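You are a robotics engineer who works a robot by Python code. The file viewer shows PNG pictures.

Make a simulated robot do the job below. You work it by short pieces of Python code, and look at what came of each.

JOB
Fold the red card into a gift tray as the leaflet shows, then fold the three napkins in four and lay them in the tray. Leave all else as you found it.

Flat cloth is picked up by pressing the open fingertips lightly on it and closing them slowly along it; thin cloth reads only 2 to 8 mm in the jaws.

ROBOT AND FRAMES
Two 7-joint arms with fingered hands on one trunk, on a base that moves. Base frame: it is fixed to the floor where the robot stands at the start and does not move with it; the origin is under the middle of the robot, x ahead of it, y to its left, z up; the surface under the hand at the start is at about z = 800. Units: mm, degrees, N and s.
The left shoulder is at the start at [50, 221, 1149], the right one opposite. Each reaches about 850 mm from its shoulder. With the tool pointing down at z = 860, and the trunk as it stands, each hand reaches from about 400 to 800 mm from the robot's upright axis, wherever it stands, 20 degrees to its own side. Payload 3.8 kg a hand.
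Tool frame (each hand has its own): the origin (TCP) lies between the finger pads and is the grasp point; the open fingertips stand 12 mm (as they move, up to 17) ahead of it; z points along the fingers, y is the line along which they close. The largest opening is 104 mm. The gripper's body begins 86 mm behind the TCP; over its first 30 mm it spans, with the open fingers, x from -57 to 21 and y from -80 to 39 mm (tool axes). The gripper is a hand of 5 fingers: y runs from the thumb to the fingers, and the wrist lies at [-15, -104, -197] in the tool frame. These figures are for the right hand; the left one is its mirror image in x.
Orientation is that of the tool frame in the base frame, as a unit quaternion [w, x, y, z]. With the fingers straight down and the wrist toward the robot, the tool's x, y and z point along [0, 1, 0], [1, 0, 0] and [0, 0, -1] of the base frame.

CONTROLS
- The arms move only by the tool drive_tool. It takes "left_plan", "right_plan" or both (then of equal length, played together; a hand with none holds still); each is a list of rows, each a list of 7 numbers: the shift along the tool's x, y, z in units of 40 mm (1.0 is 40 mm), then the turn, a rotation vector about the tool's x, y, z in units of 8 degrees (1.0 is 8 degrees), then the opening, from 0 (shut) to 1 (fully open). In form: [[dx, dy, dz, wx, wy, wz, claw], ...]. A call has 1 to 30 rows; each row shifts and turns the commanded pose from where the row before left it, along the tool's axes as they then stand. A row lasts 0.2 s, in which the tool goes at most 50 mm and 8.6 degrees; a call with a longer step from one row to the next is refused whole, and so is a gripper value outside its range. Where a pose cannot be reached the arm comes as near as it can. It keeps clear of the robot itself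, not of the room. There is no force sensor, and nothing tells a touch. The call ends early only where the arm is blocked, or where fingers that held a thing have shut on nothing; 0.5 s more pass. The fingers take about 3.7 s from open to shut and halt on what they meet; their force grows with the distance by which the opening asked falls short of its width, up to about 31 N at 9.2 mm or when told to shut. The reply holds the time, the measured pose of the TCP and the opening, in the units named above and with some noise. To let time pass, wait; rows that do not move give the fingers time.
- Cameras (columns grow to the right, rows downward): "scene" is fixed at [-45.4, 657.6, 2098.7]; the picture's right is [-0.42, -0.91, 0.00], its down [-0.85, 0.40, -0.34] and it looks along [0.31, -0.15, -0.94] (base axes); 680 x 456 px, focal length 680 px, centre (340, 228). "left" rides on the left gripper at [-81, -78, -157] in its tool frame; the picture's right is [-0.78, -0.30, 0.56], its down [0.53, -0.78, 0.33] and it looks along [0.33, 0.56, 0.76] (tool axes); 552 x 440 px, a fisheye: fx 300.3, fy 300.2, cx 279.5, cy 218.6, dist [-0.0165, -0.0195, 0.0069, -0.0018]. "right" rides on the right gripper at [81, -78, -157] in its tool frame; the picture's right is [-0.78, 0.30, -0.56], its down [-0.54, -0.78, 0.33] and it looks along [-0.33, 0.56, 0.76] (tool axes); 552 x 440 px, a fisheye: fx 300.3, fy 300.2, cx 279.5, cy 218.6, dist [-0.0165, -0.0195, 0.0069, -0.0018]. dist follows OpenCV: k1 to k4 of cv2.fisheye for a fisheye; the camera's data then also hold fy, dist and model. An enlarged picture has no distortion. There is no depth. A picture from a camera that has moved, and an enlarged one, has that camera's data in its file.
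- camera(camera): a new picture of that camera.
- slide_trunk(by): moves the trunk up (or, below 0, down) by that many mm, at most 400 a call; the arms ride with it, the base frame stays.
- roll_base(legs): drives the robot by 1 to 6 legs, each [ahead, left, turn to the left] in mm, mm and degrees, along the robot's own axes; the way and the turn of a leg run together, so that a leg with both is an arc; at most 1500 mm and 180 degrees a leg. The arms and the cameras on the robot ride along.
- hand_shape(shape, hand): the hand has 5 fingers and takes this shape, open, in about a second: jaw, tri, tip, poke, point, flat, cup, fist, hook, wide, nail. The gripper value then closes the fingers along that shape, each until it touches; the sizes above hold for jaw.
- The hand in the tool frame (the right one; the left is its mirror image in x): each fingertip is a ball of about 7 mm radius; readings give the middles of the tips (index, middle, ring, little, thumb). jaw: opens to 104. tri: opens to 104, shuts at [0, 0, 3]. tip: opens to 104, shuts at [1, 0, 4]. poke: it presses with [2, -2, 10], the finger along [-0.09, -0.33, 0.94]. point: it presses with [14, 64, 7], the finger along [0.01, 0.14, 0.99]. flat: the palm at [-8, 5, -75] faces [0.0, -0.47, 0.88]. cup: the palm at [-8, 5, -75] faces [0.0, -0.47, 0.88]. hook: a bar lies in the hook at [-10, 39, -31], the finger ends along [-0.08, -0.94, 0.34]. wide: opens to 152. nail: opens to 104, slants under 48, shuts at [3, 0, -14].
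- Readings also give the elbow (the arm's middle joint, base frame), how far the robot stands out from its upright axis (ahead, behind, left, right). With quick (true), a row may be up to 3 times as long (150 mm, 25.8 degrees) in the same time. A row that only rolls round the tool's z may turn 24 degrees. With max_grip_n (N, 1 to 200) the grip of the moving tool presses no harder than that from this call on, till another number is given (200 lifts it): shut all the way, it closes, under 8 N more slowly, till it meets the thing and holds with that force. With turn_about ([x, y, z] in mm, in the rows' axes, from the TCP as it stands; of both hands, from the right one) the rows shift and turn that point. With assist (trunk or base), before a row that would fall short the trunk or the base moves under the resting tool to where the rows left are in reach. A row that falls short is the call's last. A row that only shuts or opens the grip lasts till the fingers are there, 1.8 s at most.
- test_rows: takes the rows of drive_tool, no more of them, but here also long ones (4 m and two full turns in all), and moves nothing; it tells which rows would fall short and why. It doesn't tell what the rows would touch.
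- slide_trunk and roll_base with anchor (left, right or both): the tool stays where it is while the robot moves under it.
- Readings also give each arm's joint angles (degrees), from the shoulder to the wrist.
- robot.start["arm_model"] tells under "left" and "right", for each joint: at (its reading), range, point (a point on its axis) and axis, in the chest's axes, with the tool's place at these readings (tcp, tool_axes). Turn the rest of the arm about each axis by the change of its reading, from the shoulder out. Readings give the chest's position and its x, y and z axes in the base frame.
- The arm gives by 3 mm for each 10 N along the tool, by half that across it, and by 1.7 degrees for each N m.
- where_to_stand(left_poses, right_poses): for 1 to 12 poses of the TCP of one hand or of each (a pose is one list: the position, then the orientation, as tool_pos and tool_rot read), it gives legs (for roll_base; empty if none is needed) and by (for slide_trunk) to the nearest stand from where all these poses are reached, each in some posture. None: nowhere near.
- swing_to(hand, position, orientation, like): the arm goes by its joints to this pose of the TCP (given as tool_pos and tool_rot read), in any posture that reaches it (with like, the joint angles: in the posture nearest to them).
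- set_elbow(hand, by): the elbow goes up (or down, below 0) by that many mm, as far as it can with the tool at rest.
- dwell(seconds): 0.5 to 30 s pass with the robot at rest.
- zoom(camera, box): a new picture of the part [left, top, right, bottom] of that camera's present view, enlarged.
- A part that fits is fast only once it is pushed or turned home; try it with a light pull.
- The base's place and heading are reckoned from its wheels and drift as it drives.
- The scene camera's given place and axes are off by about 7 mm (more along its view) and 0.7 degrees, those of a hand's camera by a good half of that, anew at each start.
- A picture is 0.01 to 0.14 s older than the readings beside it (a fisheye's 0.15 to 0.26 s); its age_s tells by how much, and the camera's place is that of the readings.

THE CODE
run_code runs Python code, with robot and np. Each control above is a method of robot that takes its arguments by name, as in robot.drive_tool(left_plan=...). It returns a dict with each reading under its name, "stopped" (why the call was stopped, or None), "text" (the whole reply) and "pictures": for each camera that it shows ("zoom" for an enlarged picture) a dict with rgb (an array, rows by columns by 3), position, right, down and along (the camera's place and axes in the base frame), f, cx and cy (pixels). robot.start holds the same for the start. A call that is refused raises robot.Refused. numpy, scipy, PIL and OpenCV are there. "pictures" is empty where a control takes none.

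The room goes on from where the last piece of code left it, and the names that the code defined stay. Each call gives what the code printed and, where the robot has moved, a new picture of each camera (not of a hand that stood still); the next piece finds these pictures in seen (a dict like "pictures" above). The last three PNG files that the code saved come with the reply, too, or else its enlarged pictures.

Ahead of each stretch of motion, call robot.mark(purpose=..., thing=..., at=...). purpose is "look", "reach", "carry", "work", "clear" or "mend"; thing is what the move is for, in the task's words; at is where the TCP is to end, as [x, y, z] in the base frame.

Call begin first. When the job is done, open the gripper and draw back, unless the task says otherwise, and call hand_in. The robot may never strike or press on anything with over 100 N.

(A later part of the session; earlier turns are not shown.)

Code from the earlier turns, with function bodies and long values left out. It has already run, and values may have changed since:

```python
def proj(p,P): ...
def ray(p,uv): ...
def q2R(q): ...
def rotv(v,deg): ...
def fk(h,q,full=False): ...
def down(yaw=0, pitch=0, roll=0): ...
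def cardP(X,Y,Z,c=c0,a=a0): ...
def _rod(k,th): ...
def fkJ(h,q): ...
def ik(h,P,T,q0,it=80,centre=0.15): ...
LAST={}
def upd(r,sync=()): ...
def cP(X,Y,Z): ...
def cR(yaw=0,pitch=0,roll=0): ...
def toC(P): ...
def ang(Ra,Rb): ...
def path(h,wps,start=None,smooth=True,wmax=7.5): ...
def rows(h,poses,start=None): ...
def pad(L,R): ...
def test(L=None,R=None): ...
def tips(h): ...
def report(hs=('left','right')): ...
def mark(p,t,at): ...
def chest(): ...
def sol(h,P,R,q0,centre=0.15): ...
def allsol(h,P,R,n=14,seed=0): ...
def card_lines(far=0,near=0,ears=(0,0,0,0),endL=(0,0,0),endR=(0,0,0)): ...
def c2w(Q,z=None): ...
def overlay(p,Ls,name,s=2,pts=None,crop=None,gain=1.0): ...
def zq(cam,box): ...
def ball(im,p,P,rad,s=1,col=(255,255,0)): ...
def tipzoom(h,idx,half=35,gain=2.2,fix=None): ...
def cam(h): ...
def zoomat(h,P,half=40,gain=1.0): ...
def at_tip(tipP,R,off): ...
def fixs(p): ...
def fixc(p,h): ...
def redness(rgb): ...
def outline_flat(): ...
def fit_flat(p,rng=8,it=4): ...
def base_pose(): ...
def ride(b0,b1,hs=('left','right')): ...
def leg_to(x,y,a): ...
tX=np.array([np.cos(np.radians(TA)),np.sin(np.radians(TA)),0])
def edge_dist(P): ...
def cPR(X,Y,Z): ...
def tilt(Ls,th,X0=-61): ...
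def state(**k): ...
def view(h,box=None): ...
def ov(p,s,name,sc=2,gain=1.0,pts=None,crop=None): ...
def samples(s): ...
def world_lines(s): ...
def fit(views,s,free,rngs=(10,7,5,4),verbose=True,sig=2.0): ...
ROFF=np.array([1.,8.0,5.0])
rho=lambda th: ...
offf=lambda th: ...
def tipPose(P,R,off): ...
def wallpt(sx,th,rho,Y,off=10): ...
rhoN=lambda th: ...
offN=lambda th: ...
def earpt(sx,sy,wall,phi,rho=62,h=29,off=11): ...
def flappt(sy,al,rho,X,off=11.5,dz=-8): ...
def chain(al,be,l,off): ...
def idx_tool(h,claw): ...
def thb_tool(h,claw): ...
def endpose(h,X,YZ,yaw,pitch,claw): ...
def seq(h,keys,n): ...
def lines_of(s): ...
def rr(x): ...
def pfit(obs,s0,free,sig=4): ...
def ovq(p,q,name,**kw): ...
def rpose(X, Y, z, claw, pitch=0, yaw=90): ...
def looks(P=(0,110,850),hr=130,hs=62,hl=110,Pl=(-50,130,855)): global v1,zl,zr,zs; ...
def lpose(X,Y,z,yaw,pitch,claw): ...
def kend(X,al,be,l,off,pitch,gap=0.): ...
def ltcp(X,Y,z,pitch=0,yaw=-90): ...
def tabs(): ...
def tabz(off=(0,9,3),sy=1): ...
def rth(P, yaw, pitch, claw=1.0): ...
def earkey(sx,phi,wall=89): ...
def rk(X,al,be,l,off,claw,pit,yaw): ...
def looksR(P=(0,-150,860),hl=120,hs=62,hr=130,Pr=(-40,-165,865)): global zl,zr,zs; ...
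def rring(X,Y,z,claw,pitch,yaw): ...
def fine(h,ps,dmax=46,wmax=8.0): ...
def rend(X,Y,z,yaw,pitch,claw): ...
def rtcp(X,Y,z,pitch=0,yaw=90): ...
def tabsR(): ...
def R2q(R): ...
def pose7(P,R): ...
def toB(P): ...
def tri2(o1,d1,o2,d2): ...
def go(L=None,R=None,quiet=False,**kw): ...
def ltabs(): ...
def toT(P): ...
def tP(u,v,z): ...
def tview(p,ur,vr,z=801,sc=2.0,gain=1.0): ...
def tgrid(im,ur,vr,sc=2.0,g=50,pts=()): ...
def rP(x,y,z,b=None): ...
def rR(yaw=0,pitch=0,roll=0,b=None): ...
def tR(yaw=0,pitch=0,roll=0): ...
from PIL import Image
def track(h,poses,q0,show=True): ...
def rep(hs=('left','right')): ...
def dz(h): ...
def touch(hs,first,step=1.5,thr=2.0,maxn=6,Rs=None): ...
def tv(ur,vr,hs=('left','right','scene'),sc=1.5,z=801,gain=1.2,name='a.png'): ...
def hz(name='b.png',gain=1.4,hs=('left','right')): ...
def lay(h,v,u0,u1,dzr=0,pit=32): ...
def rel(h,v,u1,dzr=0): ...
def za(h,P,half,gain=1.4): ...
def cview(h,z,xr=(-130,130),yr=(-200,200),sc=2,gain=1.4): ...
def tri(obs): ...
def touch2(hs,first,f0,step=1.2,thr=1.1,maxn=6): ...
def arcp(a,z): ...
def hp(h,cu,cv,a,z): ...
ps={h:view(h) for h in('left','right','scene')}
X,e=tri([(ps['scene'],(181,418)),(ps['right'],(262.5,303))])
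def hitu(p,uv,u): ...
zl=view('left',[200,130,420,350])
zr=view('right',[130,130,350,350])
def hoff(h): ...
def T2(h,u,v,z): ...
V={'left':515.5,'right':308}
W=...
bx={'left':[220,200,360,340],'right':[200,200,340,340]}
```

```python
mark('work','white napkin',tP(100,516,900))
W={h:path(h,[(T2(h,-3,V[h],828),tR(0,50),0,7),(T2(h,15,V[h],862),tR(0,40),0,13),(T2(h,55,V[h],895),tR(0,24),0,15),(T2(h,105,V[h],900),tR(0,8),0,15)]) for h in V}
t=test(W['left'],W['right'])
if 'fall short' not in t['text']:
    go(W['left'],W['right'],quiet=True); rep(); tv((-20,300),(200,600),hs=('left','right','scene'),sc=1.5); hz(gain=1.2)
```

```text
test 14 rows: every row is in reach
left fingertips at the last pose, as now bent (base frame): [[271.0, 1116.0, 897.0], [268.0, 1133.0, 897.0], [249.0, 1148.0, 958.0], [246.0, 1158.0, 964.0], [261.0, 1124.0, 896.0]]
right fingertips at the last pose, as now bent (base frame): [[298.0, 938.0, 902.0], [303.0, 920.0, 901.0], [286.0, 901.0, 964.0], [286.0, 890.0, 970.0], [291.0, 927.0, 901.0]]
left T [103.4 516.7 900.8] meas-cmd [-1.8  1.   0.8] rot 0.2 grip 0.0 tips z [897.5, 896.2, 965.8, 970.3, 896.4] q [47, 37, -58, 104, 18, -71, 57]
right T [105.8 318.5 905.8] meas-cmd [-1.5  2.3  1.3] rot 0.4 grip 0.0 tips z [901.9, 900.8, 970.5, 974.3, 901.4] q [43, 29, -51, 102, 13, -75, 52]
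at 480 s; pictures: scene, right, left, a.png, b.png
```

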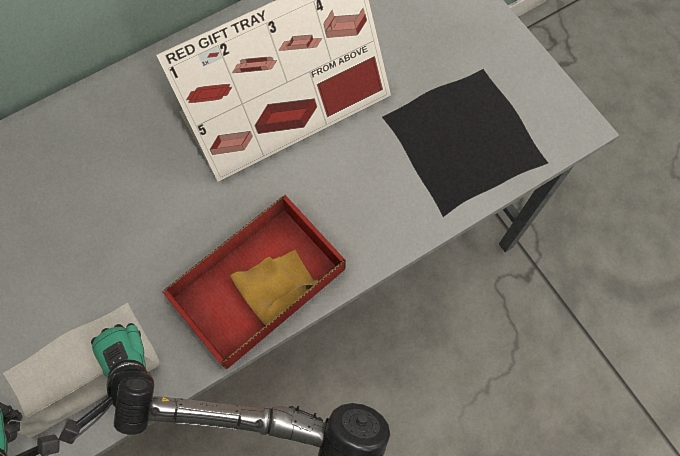

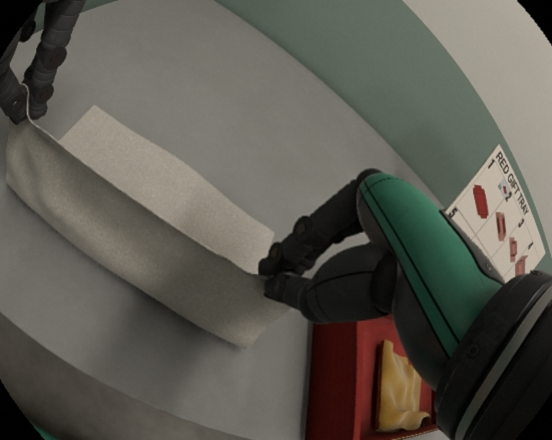

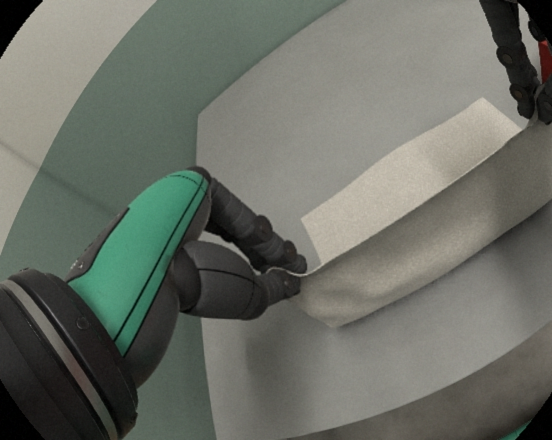

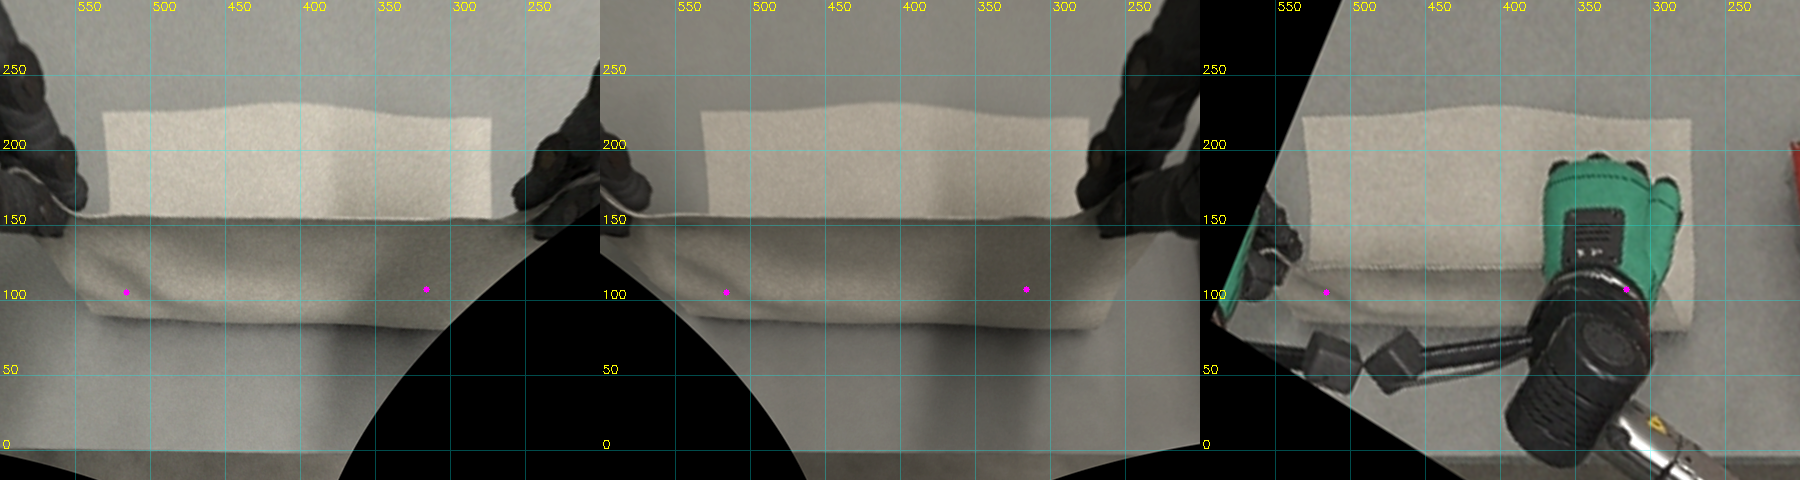

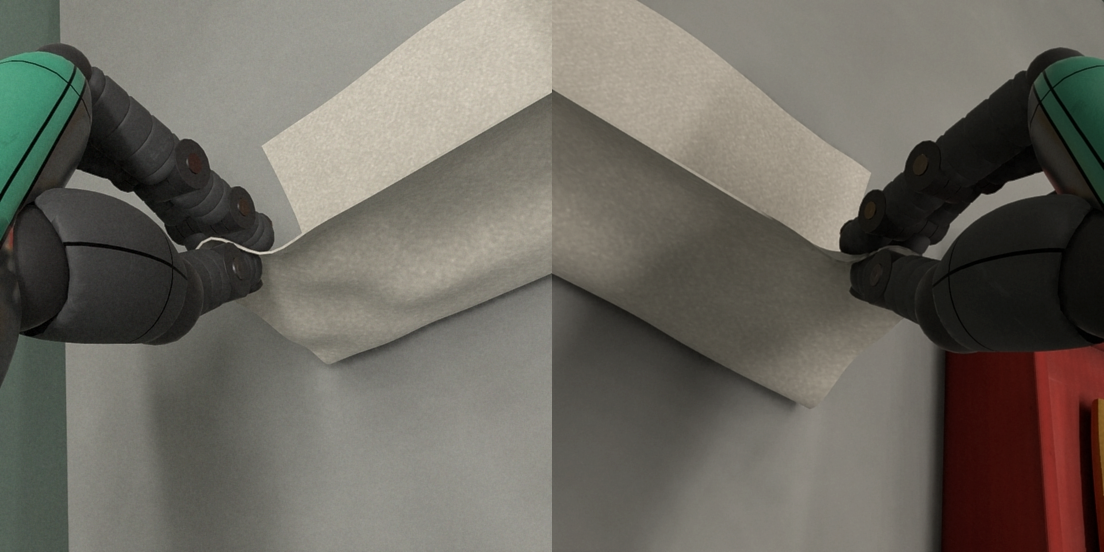

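```python
V={'left':506,'right':297}; U={'left':204,'right':200}
mark('work','white napkin',tP(204,506,819))
W={h:path(h,[(T2(h,150,V[h]+3,880),tR(0,2),0,15),(T2(h,U[h]-19,V[h],848),tR(0,-3),0,13),(T2(h,U[h],V[h],820),tR(0,-7),0,10)]) for h in V}
t=test(W['left'],W['right'])
if 'fall short' not in t['text']:
    go(W['left'],W['right'],quiet=True); rep(); tv((-20,300),(200,600),hs=('left','right','scene'),sc=1.5); hz(gain=1.2)
```

```text
test 12 rows: every row is in reach
left fingertips at the last pose, as now bent (base frame): [[370.0, 1121.0, 817.0], [366.0, 1137.0, 817.0], [367.0, 1155.0, 887.0], [365.0, 1167.0, 892.0], [361.0, 1129.0, 818.0]]
right fingertips at the last pose, as now bent (base frame): [[394.0, 941.0, 822.0], [398.0, 924.0, 821.0], [401.0, 907.0, 892.0], [402.0, 894.0, 896.0], [387.0, 930.0, 823.0]]
left T [201.5 505.8 821.5] meas-cmd [-2.4 -0.5  1.5] rot 0.3 grip 0.0 tips z [817.3, 816.7, 887.8, 892.5, 818.6] q [60, 12, -57, 50, 33, -60, 34]
right T [200.  307.5 826.3] meas-cmd [-2.3  2.2  1.8] rot 0.3 grip 0.0 tips z [822.1, 820.2, 892.3, 896.5, 822.7] q [58, 10, -51, 51, 28, -62, 33]
at 483 s; pictures: scene, right, left, a.png, b.png
```

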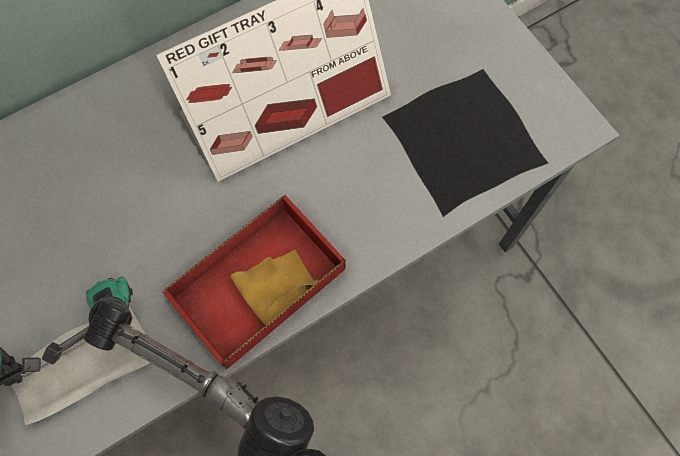

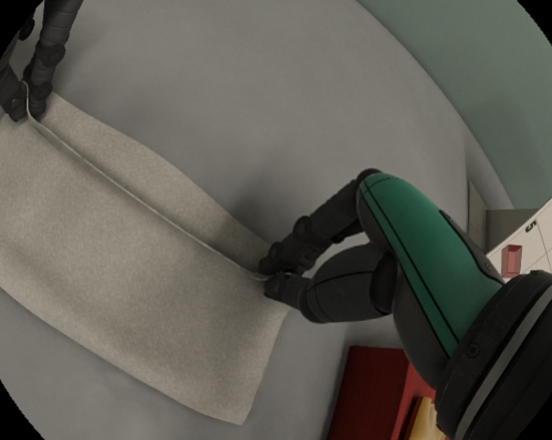

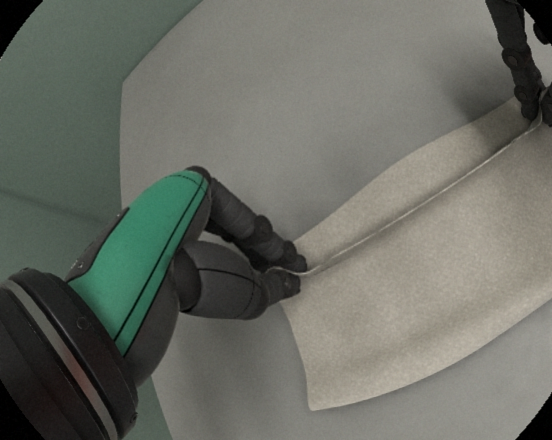

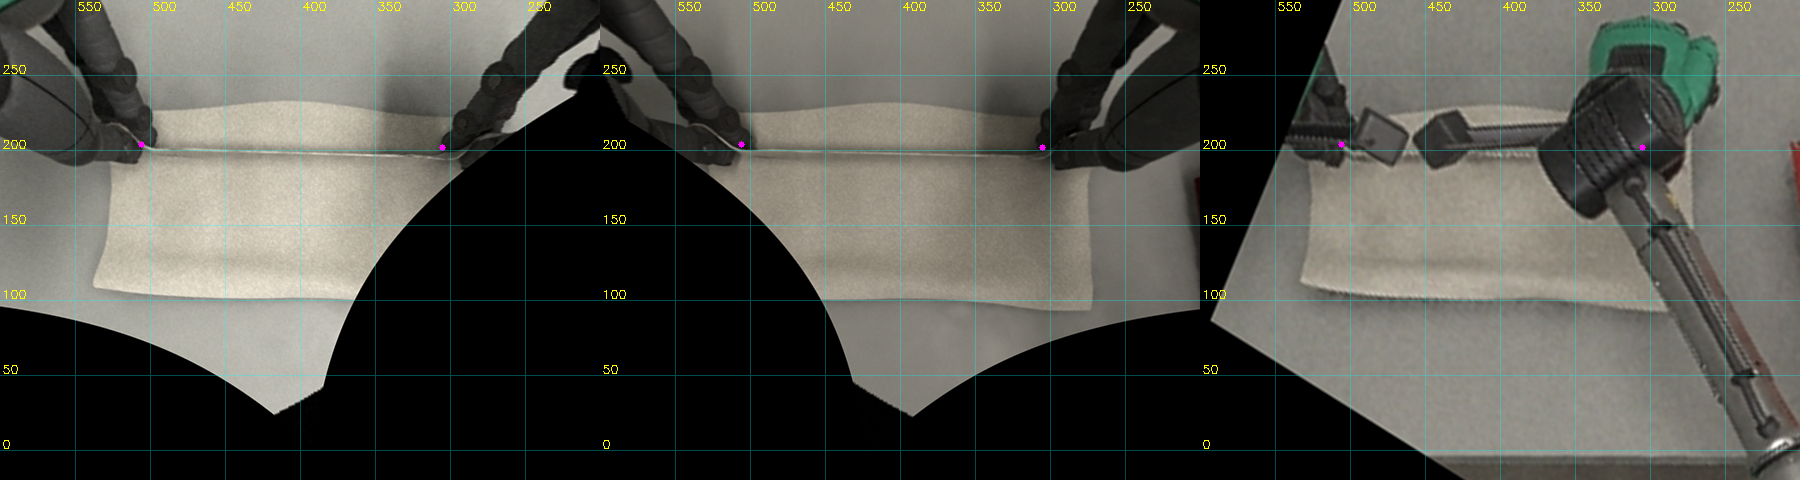

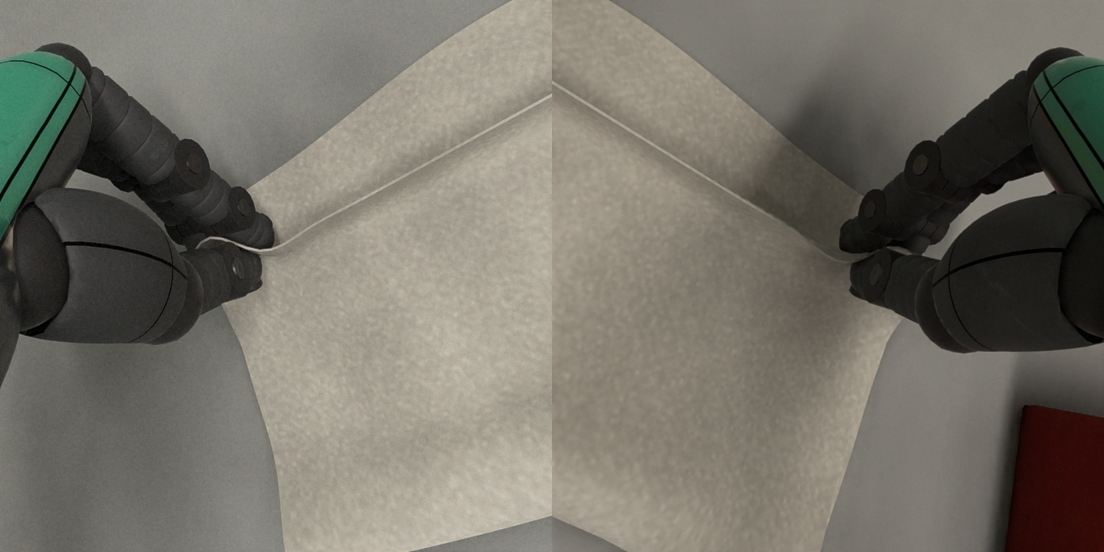

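```python
mark('clear','white napkin',tP(200,506,880))
W={h:path(h,[(T2(h,U[h]+8,V[h],819),None,0.13,5,3),(T2(h,U[h]+16,V[h],822),tR(0,-5),0.25,6,2),(T2(h,U[h]+18,V[h],840),tR(0,-2),0.33,10),(T2(h,U[h]-10,V[h],890),tR(0,3),0.45,22)]) for h in V}
t=test(W['left'],W['right'])
if 'fall short' not in t['text']:
    go(W['left'],W['right'],quiet=True); rep(); tv((-20,300),(200,600),hs=('left','right','scene'),sc=1.5)
    bx={'left':[200,60,552,412],'right':[0,60,352,412]}
    Image.fromarray(np.hstack([np.clip(view(h,bx[h])['rgb']*1.3,0,255).astype(np.uint8) for h in bx])).save('b.png')
```

```text
test 10 rows: every row is in reach
left fingertips at the last pose, as now bent (base frame): [[361.0, 1119.0, 887.0], [357.0, 1136.0, 887.0], [346.0, 1152.0, 957.0], [343.0, 1164.0, 962.0], [351.0, 1127.0, 887.0]]
right fingertips at the last pose, as now bent (base frame): [[385.0, 939.0, 892.0], [389.0, 923.0, 891.0], [380.0, 903.0, 962.0], [379.0, 891.0, 966.0], [378.0, 929.0, 892.0]]
left T [192.2 506.3 890.9] meas-cmd [-1.8  0.   0.9] rot 0.4 grip 45.8 tips z [888.6, 888.5, 945.1, 952.5, 886.3] q [58, 23, -58, 75, 27, -65, 46]
right T [191.1 306.2 896.5] meas-cmd [-1.  1.  2.] rot 0.3 grip 45.5 tips z [893.8, 893.8, 951.9, 957.8, 891.2] q [54, 20, -51, 75, 23, -68, 42]
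at 486 s; pictures: scene, right, left, a.png, b.png
```

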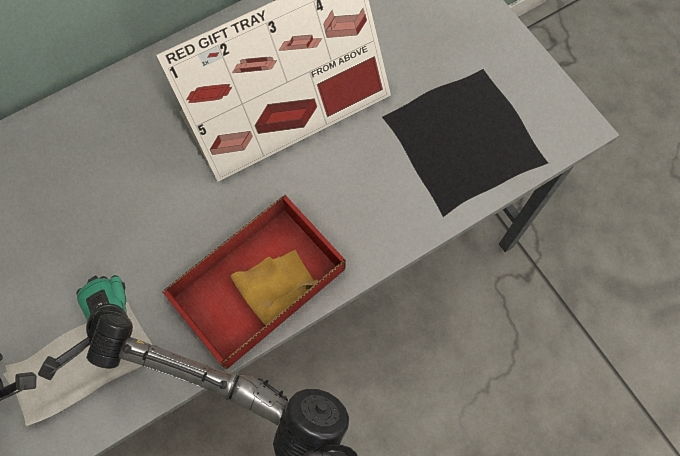

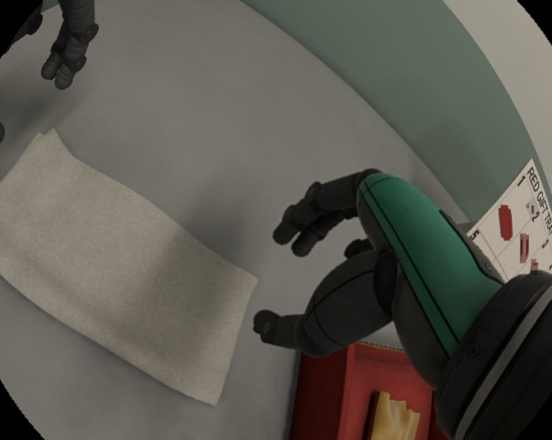

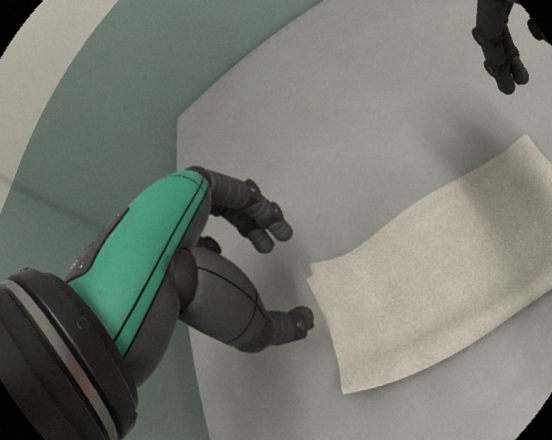

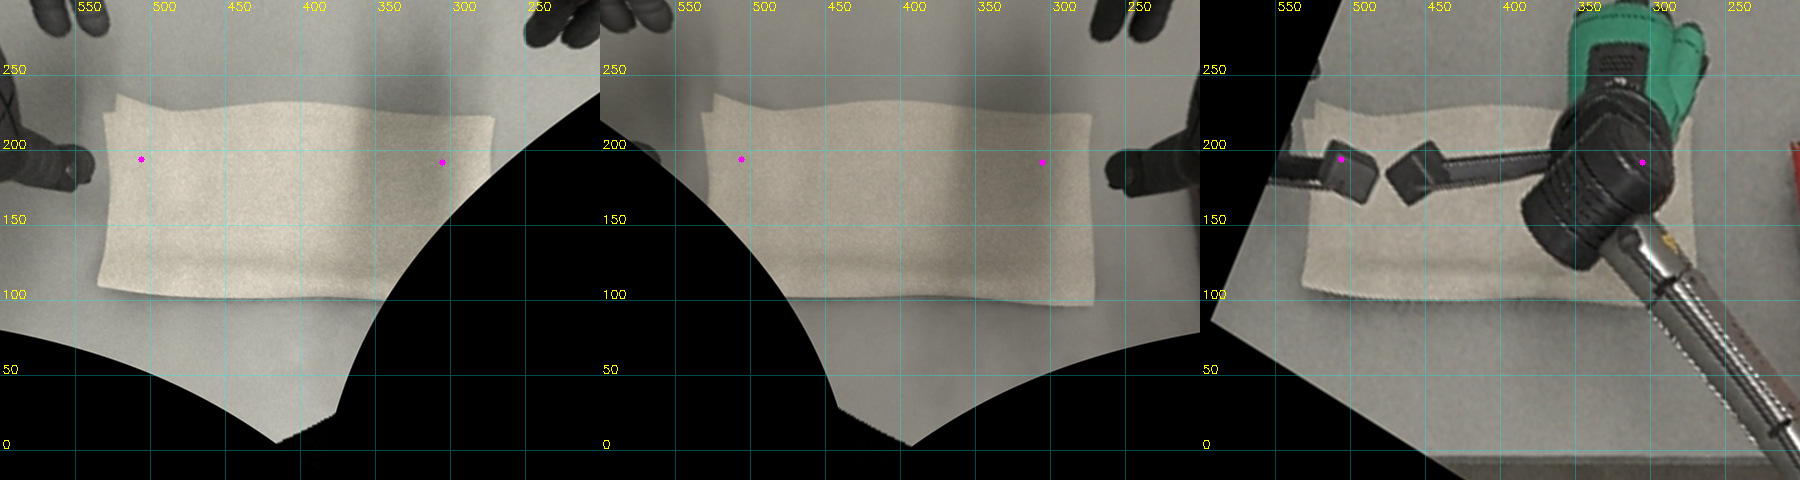

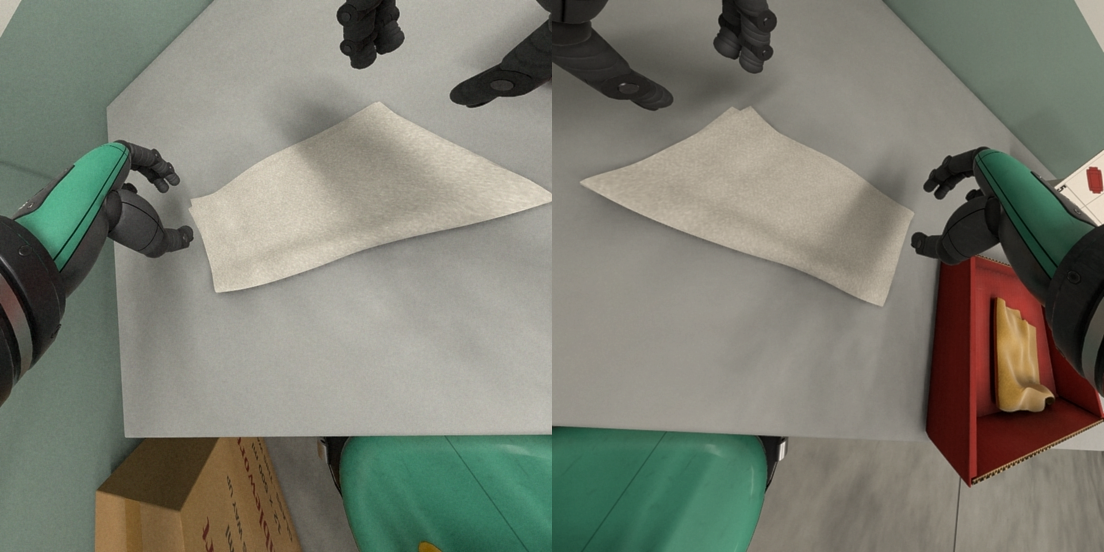

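```python
mark('reach','white napkin',tP(163,400,812))
R=path('right',[(rP(560,-200,940),tR(15,2),0.5,25),(rP(480,-340,960),tR(50,2),0.6,25)])
L=path('left',[(tP(180,470,885),tR(-30,1),0.55,20,5),(tP(165,400,840),tR(-90,0.3),0.75,20),(tP(165,400,820),None,0.75,10),(tP(165,400,807.6),None,0.75,5)])
L2=path('left',[(tP(150,400,807.6),tR(-45,0.3),0.75,20,8),(tP(105,385,807.6),tR(0,0.3),0.75,20,8)],start=L[-1])
t=test(L+L2,R)
if 'fall short' not in t['text']:
    go(L,R,quiet=True); rep()
    mark('carry','white napkin',tP(105,385,812))
    go(L2,quiet=True); rep(('left',)); tv((-80,300),(200,600),hs=('left','right','scene'),sc=1.5)
```

```text
test 35 rows: left hand would fall short: row 7, 8, 9, 10, 11 (row 7: the arm is stretched; short by 8.0 mm and 7.0 degrees; another posture of the arm reaches the last pose; with assist the robot looks for a place from which the rows are in reach)
left fingertips at the last pose, as now bent (base frame): [[317.0, 991.0, 805.0], [315.0, 1008.0, 805.0], [275.0, 1019.0, 864.0], [273.0, 1030.0, 871.0], [256.0, 991.0, 806.0]]
right fingertips at the last pose, as now bent (base frame): [[262.0, 699.0, 958.0], [277.0, 690.0, 958.0], [270.0, 648.0, 1017.0], [278.0, 641.0, 1023.0], [238.0, 642.0, 957.0]]
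at 486 s; pictures: scene
```

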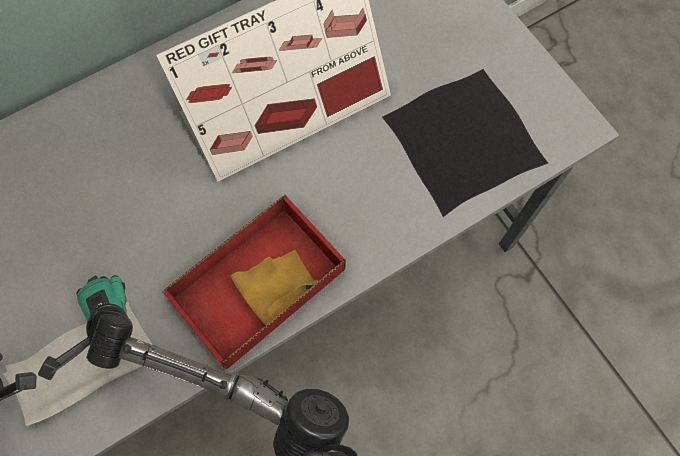

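```python
L=path('left',[(tP(180,470,885),tR(-20,1),0.55,20,5),(tP(165,400,840),tR(-55,0.3),0.7,20),(tP(165,400,820),None,0.7,10),(tP(165,400,807.6),None,0.7,5)])
L2=path('left',[(tP(150,400,807.6),tR(-10,0.3),0.7,20,8),(tP(105,385,807.6),tR(35,0.3),0.7,20,8)],start=L[-1])
t=test(L+L2,R)
if 'fall short' not in t['text']:
    go(L,R,quiet=True); rep()
    mark('carry','white napkin',tP(105,385,812))
    go(L2,quiet=True); rep(('left',)); tv((-80,300),(200,600),hs=('left','right','scene'),sc=1.5)
```

```text
test 31 rows: every row is in reach
left fingertips at the last pose, as now bent (base frame): [[314.0, 1010.0, 805.0], [303.0, 1022.0, 805.0], [264.0, 1009.0, 864.0], [255.0, 1016.0, 871.0], [264.0, 975.0, 806.0]]
right fingertips at the last pose, as now bent (base frame): [[262.0, 699.0, 958.0], [277.0, 690.0, 958.0], [270.0, 648.0, 1017.0], [278.0, 641.0, 1023.0], [238.0, 642.0, 957.0]]
left T [163.6 399.6 811.7] meas-cmd [-1.4 -0.6  4.1] rot 0.3 grip 74.2 tips z [808.7, 808.1, 866.4, 873.9, 808.4] q [60, 8, -60, 46, 69, -48, -33]
right T [ 24.   67.1 961.9] meas-cmd [-1.8  0.7  1.9] rot 0.2 grip 61.2 tips z [959.4, 959.0, 1017.6, 1023.6, 957.2] q [30, 74, -27, 99, 99, -60, -40]
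left T [103.7 385.  811.8] meas-cmd [-1.3 -0.1  4.2] rot 0.5 grip 71.8 tips z [808.8, 808.2, 866.5, 874.0, 808.6] q [52, -2, -64, 62, 4, -88, 90]
at 493 s; pictures: scene, right, left, a.png
```

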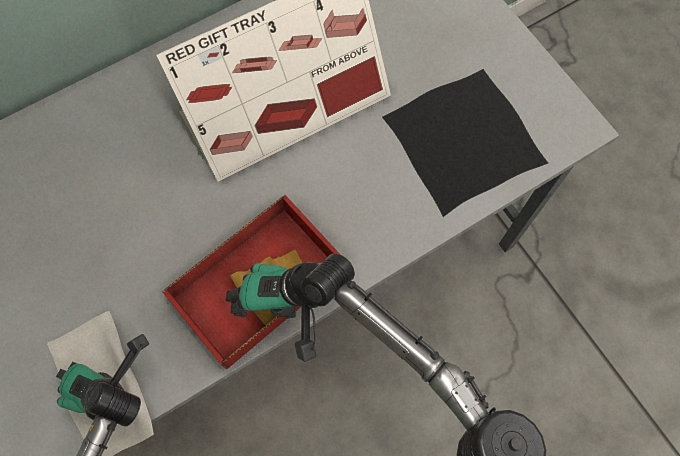

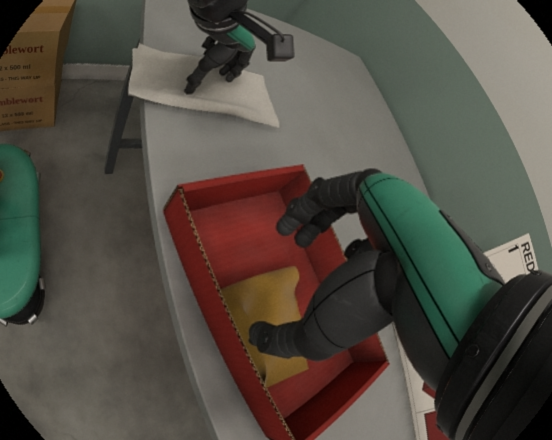

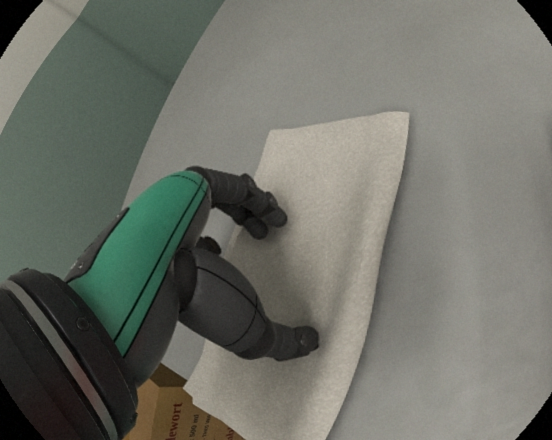

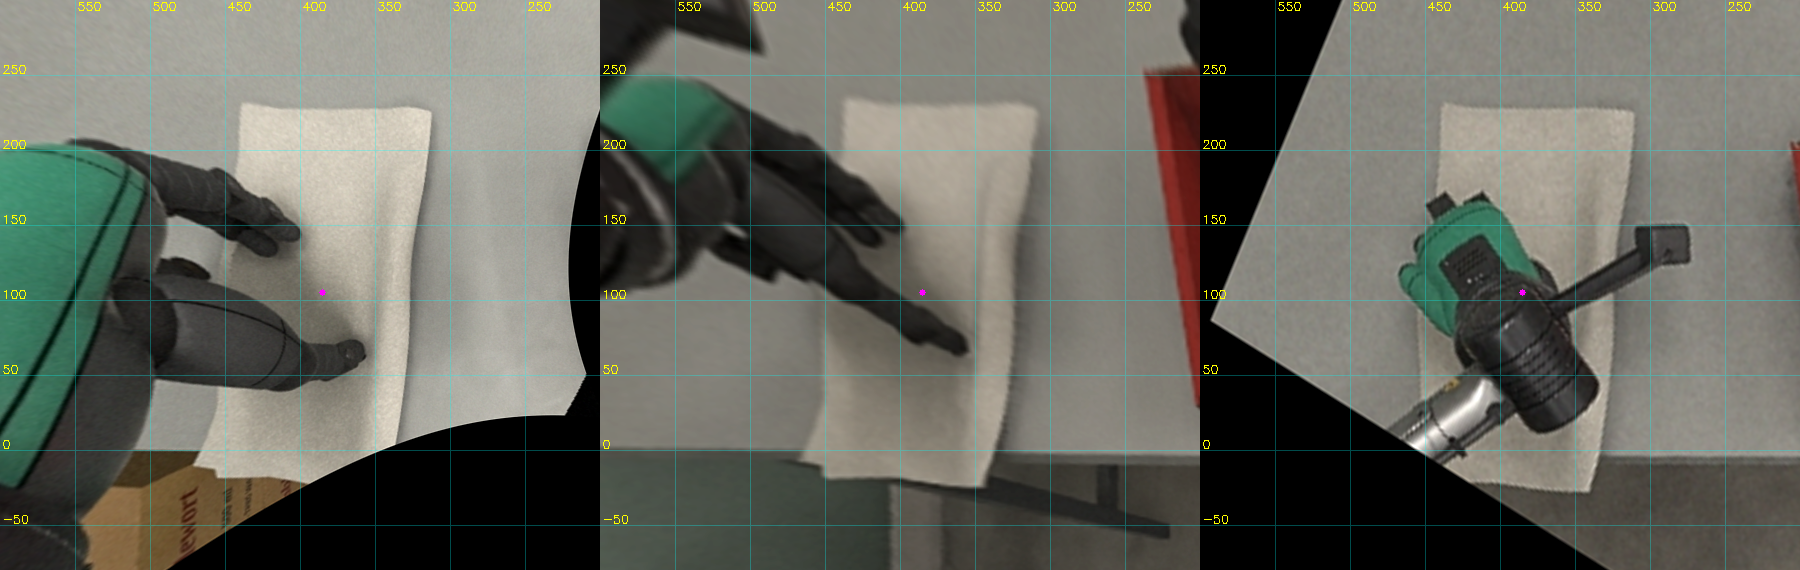

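```python
L=path('left',[(tP(96,385,807.6),tR(40,0.3),0.7,4),(tP(96,385,818),None,0.7,10)],smooth=False)
go(L,quiet=True)
mark('reach','white napkin',tP(-45,387,800))
L=path('left',[(tP(50,387,855),tR(20,15),0.55,22),(tP(-50,387,830),tR(3,45),0.42,22),(tP(-55,387,808),tR(0,55),0.4,12)])
t=test(L)
if 'fall short' not in t['text']:
    go(L,quiet=True); rep(('left',)); tv((-80,300),(200,600),hs=('right','scene'),sc=2)
    zl=view('left',[200,130,420,350]); Image.fromarray(np.hstack([np.clip(zl['rgb']*1.3,0,255).astype(np.uint8),za('right',tP(-10,387,800),45,1.5)])).save('b.png')
```

```text
test 11 rows: every row is in reach
left fingertips at the last pose, as now bent (base frame): [[157.0, 970.0, 842.0], [154.0, 987.0, 842.0], [76.0, 993.0, 835.0], [68.0, 1003.0, 838.0], [105.0, 972.0, 770.0]]
left T [-56.2 388.9 808.9] meas-cmd [-1.5  1.7  0.9] rot 0.2 grip 42.7 tips z [829.1, 830.2, 835.7, 837.8, 784.2] q [43, 18, -112, 93, -55, -99, 115]
at 498 s; pictures: scene, left, a.png, b.png
```

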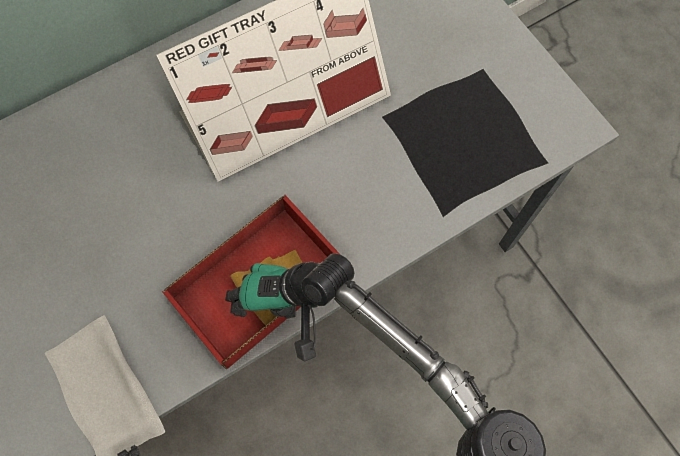

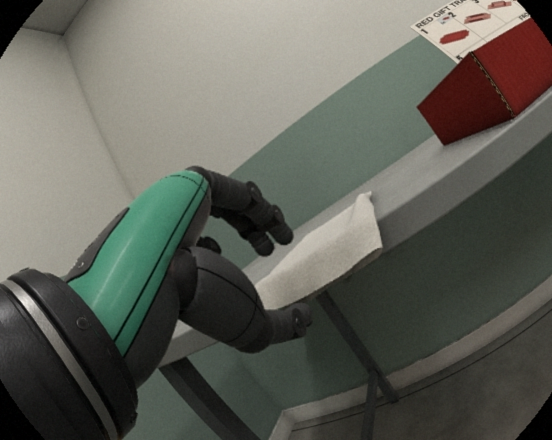

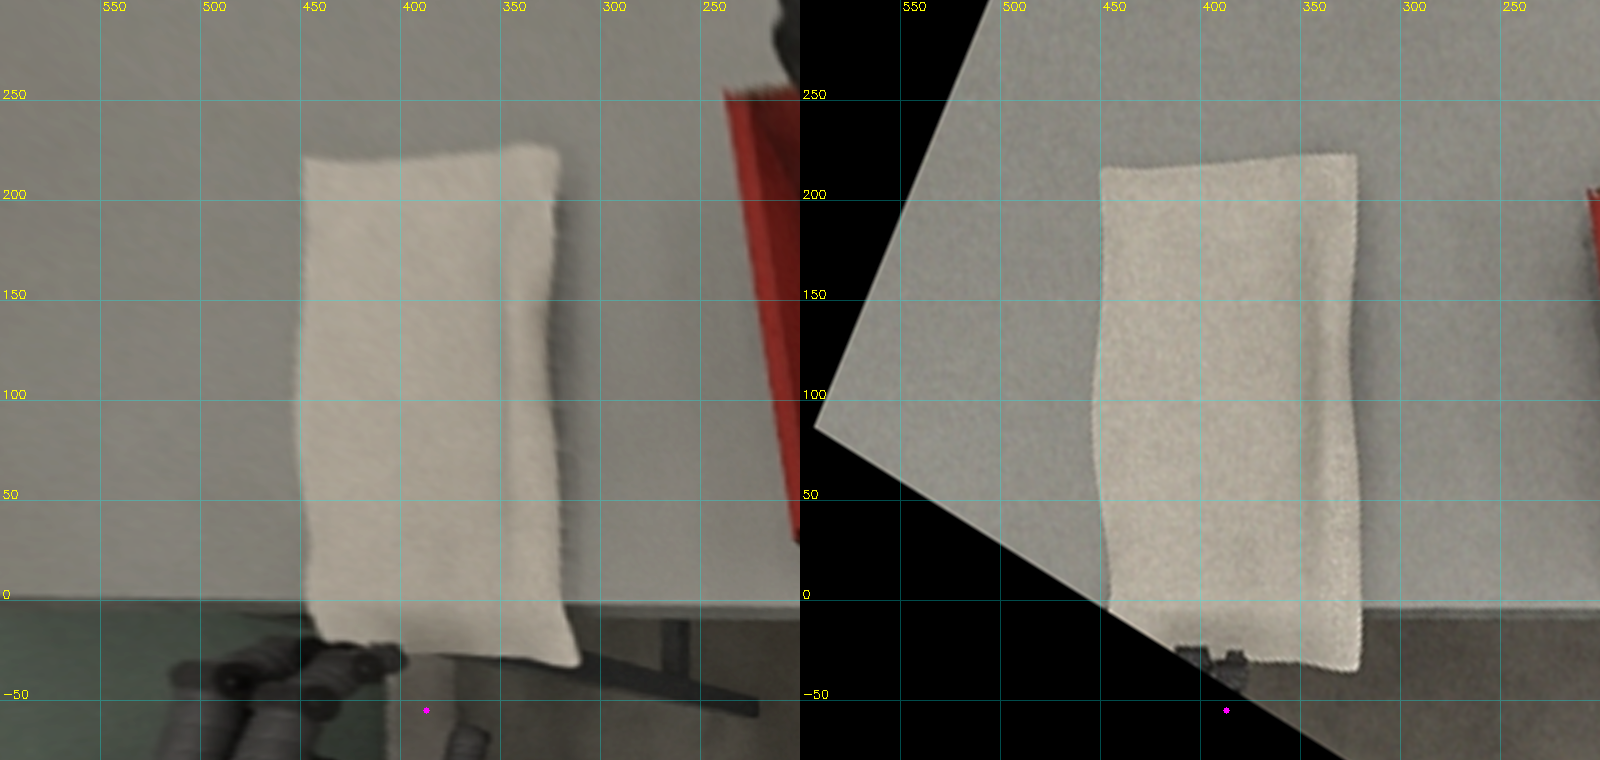

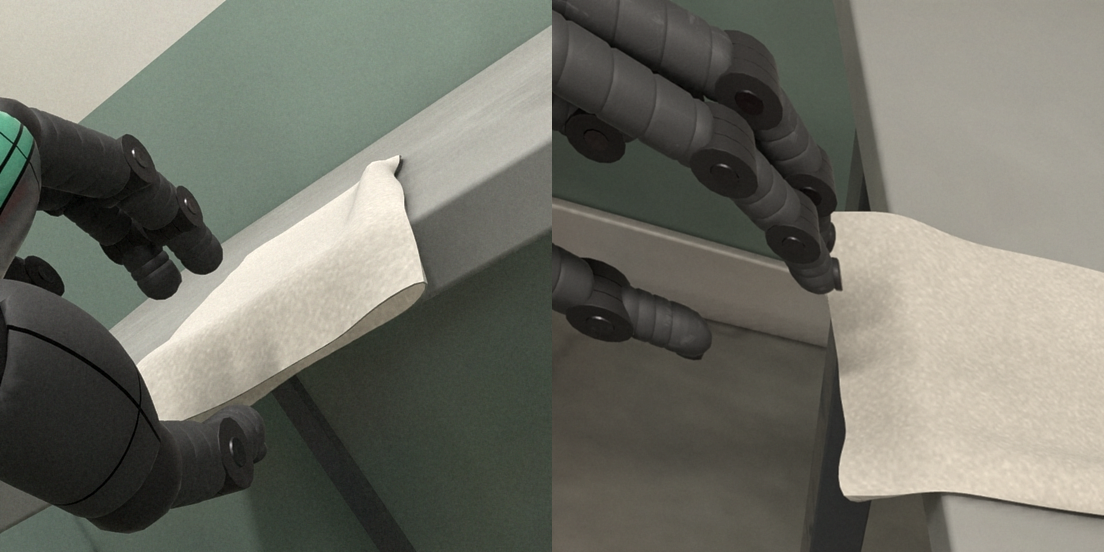

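```python
print('lower edge',hitu(zl,(290,378),-24),'upper',hitu(zl,(290,368),-26))
h='left'
L=path(h,[(tP(-35,383,794),None,0.5,12),(tP(4,383,793),None,0.5,9),(tP(4.5,383,812),None,0.5,7)])
t=test(L)
if 'fall short' not in t['text']:
    go(L,quiet=True); rep((h,)); print(toT(tips('left'))[[0,4]])
    Image.fromarray(np.hstack([np.clip(view(h,[230,210,390,370])['rgb']*1.3,0,255).astype(np.uint8),za('right',tP(-10,387,800),37,1.5)])).save('b.png')
```

```text
lower edge [-24.  384.9 777.6] upper [-26.  382.2 781.1]
test 11 rows: every row is in reach
left fingertips at the last pose, as now bent (base frame): [[207.0, 973.0, 833.0], [205.0, 991.0, 834.0], [134.0, 997.0, 839.0], [127.0, 1007.0, 842.0], [173.0, 977.0, 788.0]]
left T [  3.6 384.1 812.9] meas-cmd [-1.   1.   0.9] rot 0.3 grip 51.4 tips z [837.5, 837.7, 839.7, 841.8, 783.5] q [47, 17, -108, 87, -51, -91, 116]
[[ 25.1 376.  837.5]
 [-13.9 384.  783.5]]
at 500 s; pictures: scene, left, b.png
```

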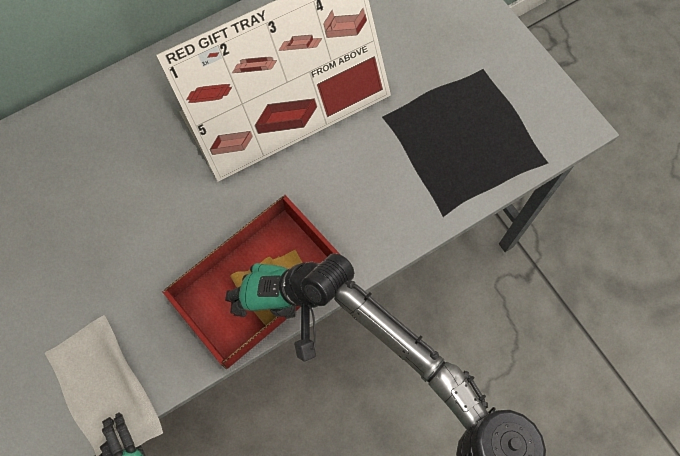

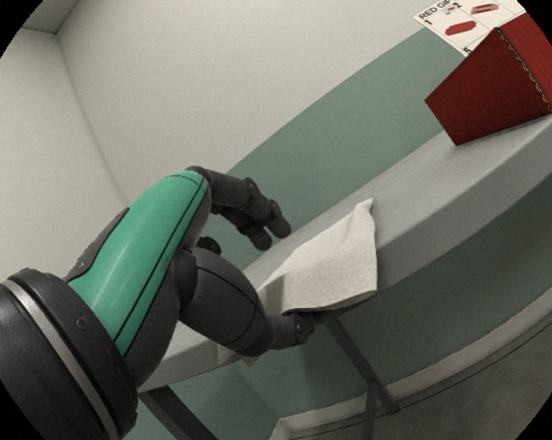

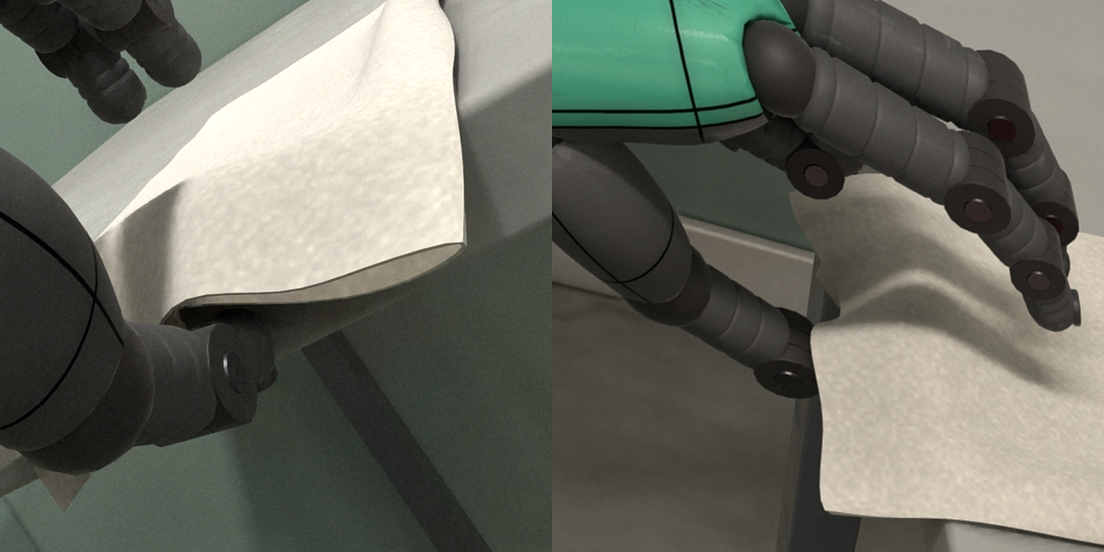

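```python
mark('work','white napkin',tP(-8,383,809))
L=path(h,[(tP(5,383,816),None,0.5,5),(tP(-8,383,809),None,0.0,5,11),(tP(-8,383,810),None,0.0,5,2)],smooth=False)
go(L,quiet=True,max_grip_n=15); rep((h,)); print(LAST['left_fingertips'])
a=np.clip(view(h,[230,210,390,370])['rgb']*1.3,0,255).astype(np.uint8)
mark('carry','white napkin',tP(120,383,1090))
L=path(h,[(tP(-3,383,830),tR(0,50),0,8),(tP(30,383,900),tR(-5,35),0,18),(tP(85,383,1000),tR(-25,15),0,22),(tP(120,383,1090),tR(-50,3),0,22)])
t=test(L)
if 'fall short' not in t['text']:
    go(L,quiet=True); rep((h,))
    Image.fromarray(np.hstack([a,za('left',tP(120,383,1030),110,1.3),za('right',tP(120,383,960),125,1.6)])).save('b.png')
```

```text
left T [ -8.8 384.4 811.2] meas-cmd [-1.   1.3  1.2] rot 0.3 grip 0.0 tips z [810.6, 810.6, 837.6, 840.6, 801.8] q [46, 17, -110, 88, -51, -93, 117]
[[-10.1, 2.0, 3.9], [9.3, 2.9, 5.1], [25.3, -7.9, -57.3], [35.9, -8.5, -63.3], [0.2, -8.9, 3.7]]
test 19 rows: every row is in reach
left fingertips at the last pose, as now bent (base frame): [[297.0, 988.0, 1087.0], [310.0, 1001.0, 1087.0], [310.0, 1021.0, 1148.0], [317.0, 1031.0, 1155.0], [295.0, 1001.0, 1087.0]]
left T [ 119.3  384.  1091.5] meas-cmd [-0.8  0.9  1.5] rot 0.5 grip 0.0 tips z [1087.2, 1085.4, 1155.3, 1161.9, 1088.7] q [93, 27, -79, 83, 84, -60, 6]
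at 508 s; pictures: scene, left, b.png
```

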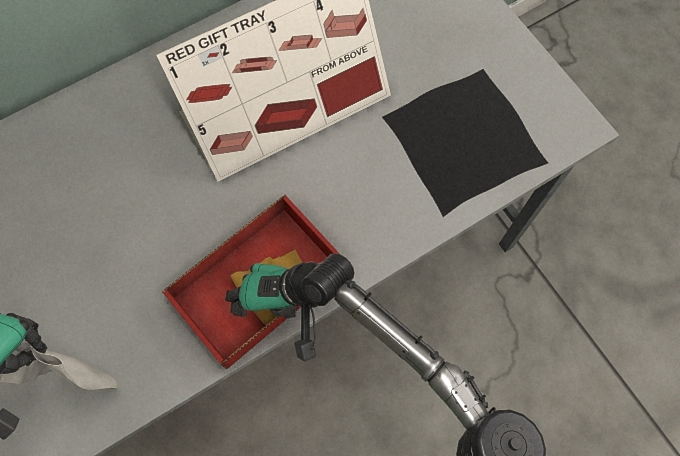

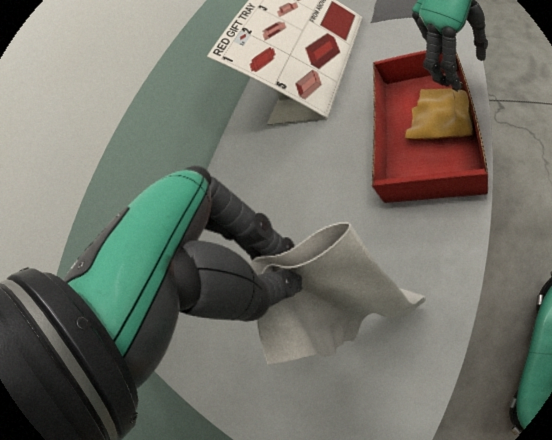

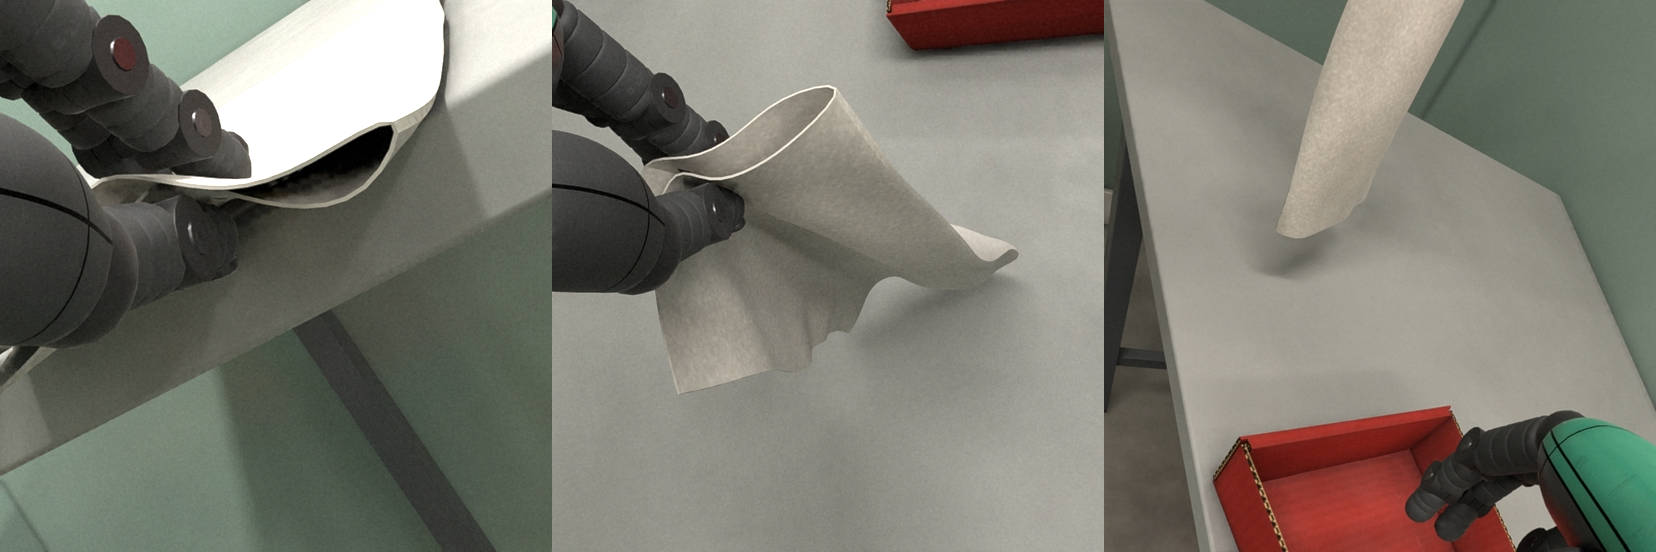

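```python
mark('mend','yellow napkin',cP(-12,18,830))
R=path('right',[(cP(-12,18,900)+ROFF,cR(85,0.5),0.58,25),(cP(-12,18,850)+ROFF,cR(85,0.5),0.58,17)])
t=test(None,R+path('right',[(cP(-12,18,813)+ROFF,None,0.58,17)],start=R[-1]))
if 'fall short' not in t['text']:
    go(None,R,quiet=True); rep(('right',))
    Image.fromarray(np.vstack([np.hstack([cview(h,z,gain=1.3) for h in('right','scene')]) for z in (866,806)])).save('a.png')
```

```text
test 12 rows: every row is in reach
right fingertips at the last pose, as now bent (base frame): [[311.0, 711.0, 816.0], [329.0, 715.0, 816.0], [354.0, 674.0, 875.0], [365.0, 675.0, 881.0], [336.0, 638.0, 816.0]]
right T [ 99.1  64.  856. ] meas-cmd [-1.3  1.8  1. ] rot 0.4 grip 60.2 tips z [852.6, 851.5, 912.0, 917.9, 852.6] q [64, 33, -42, 30, 88, -93, -106]
at 511 s; pictures: scene, right, a.png
```

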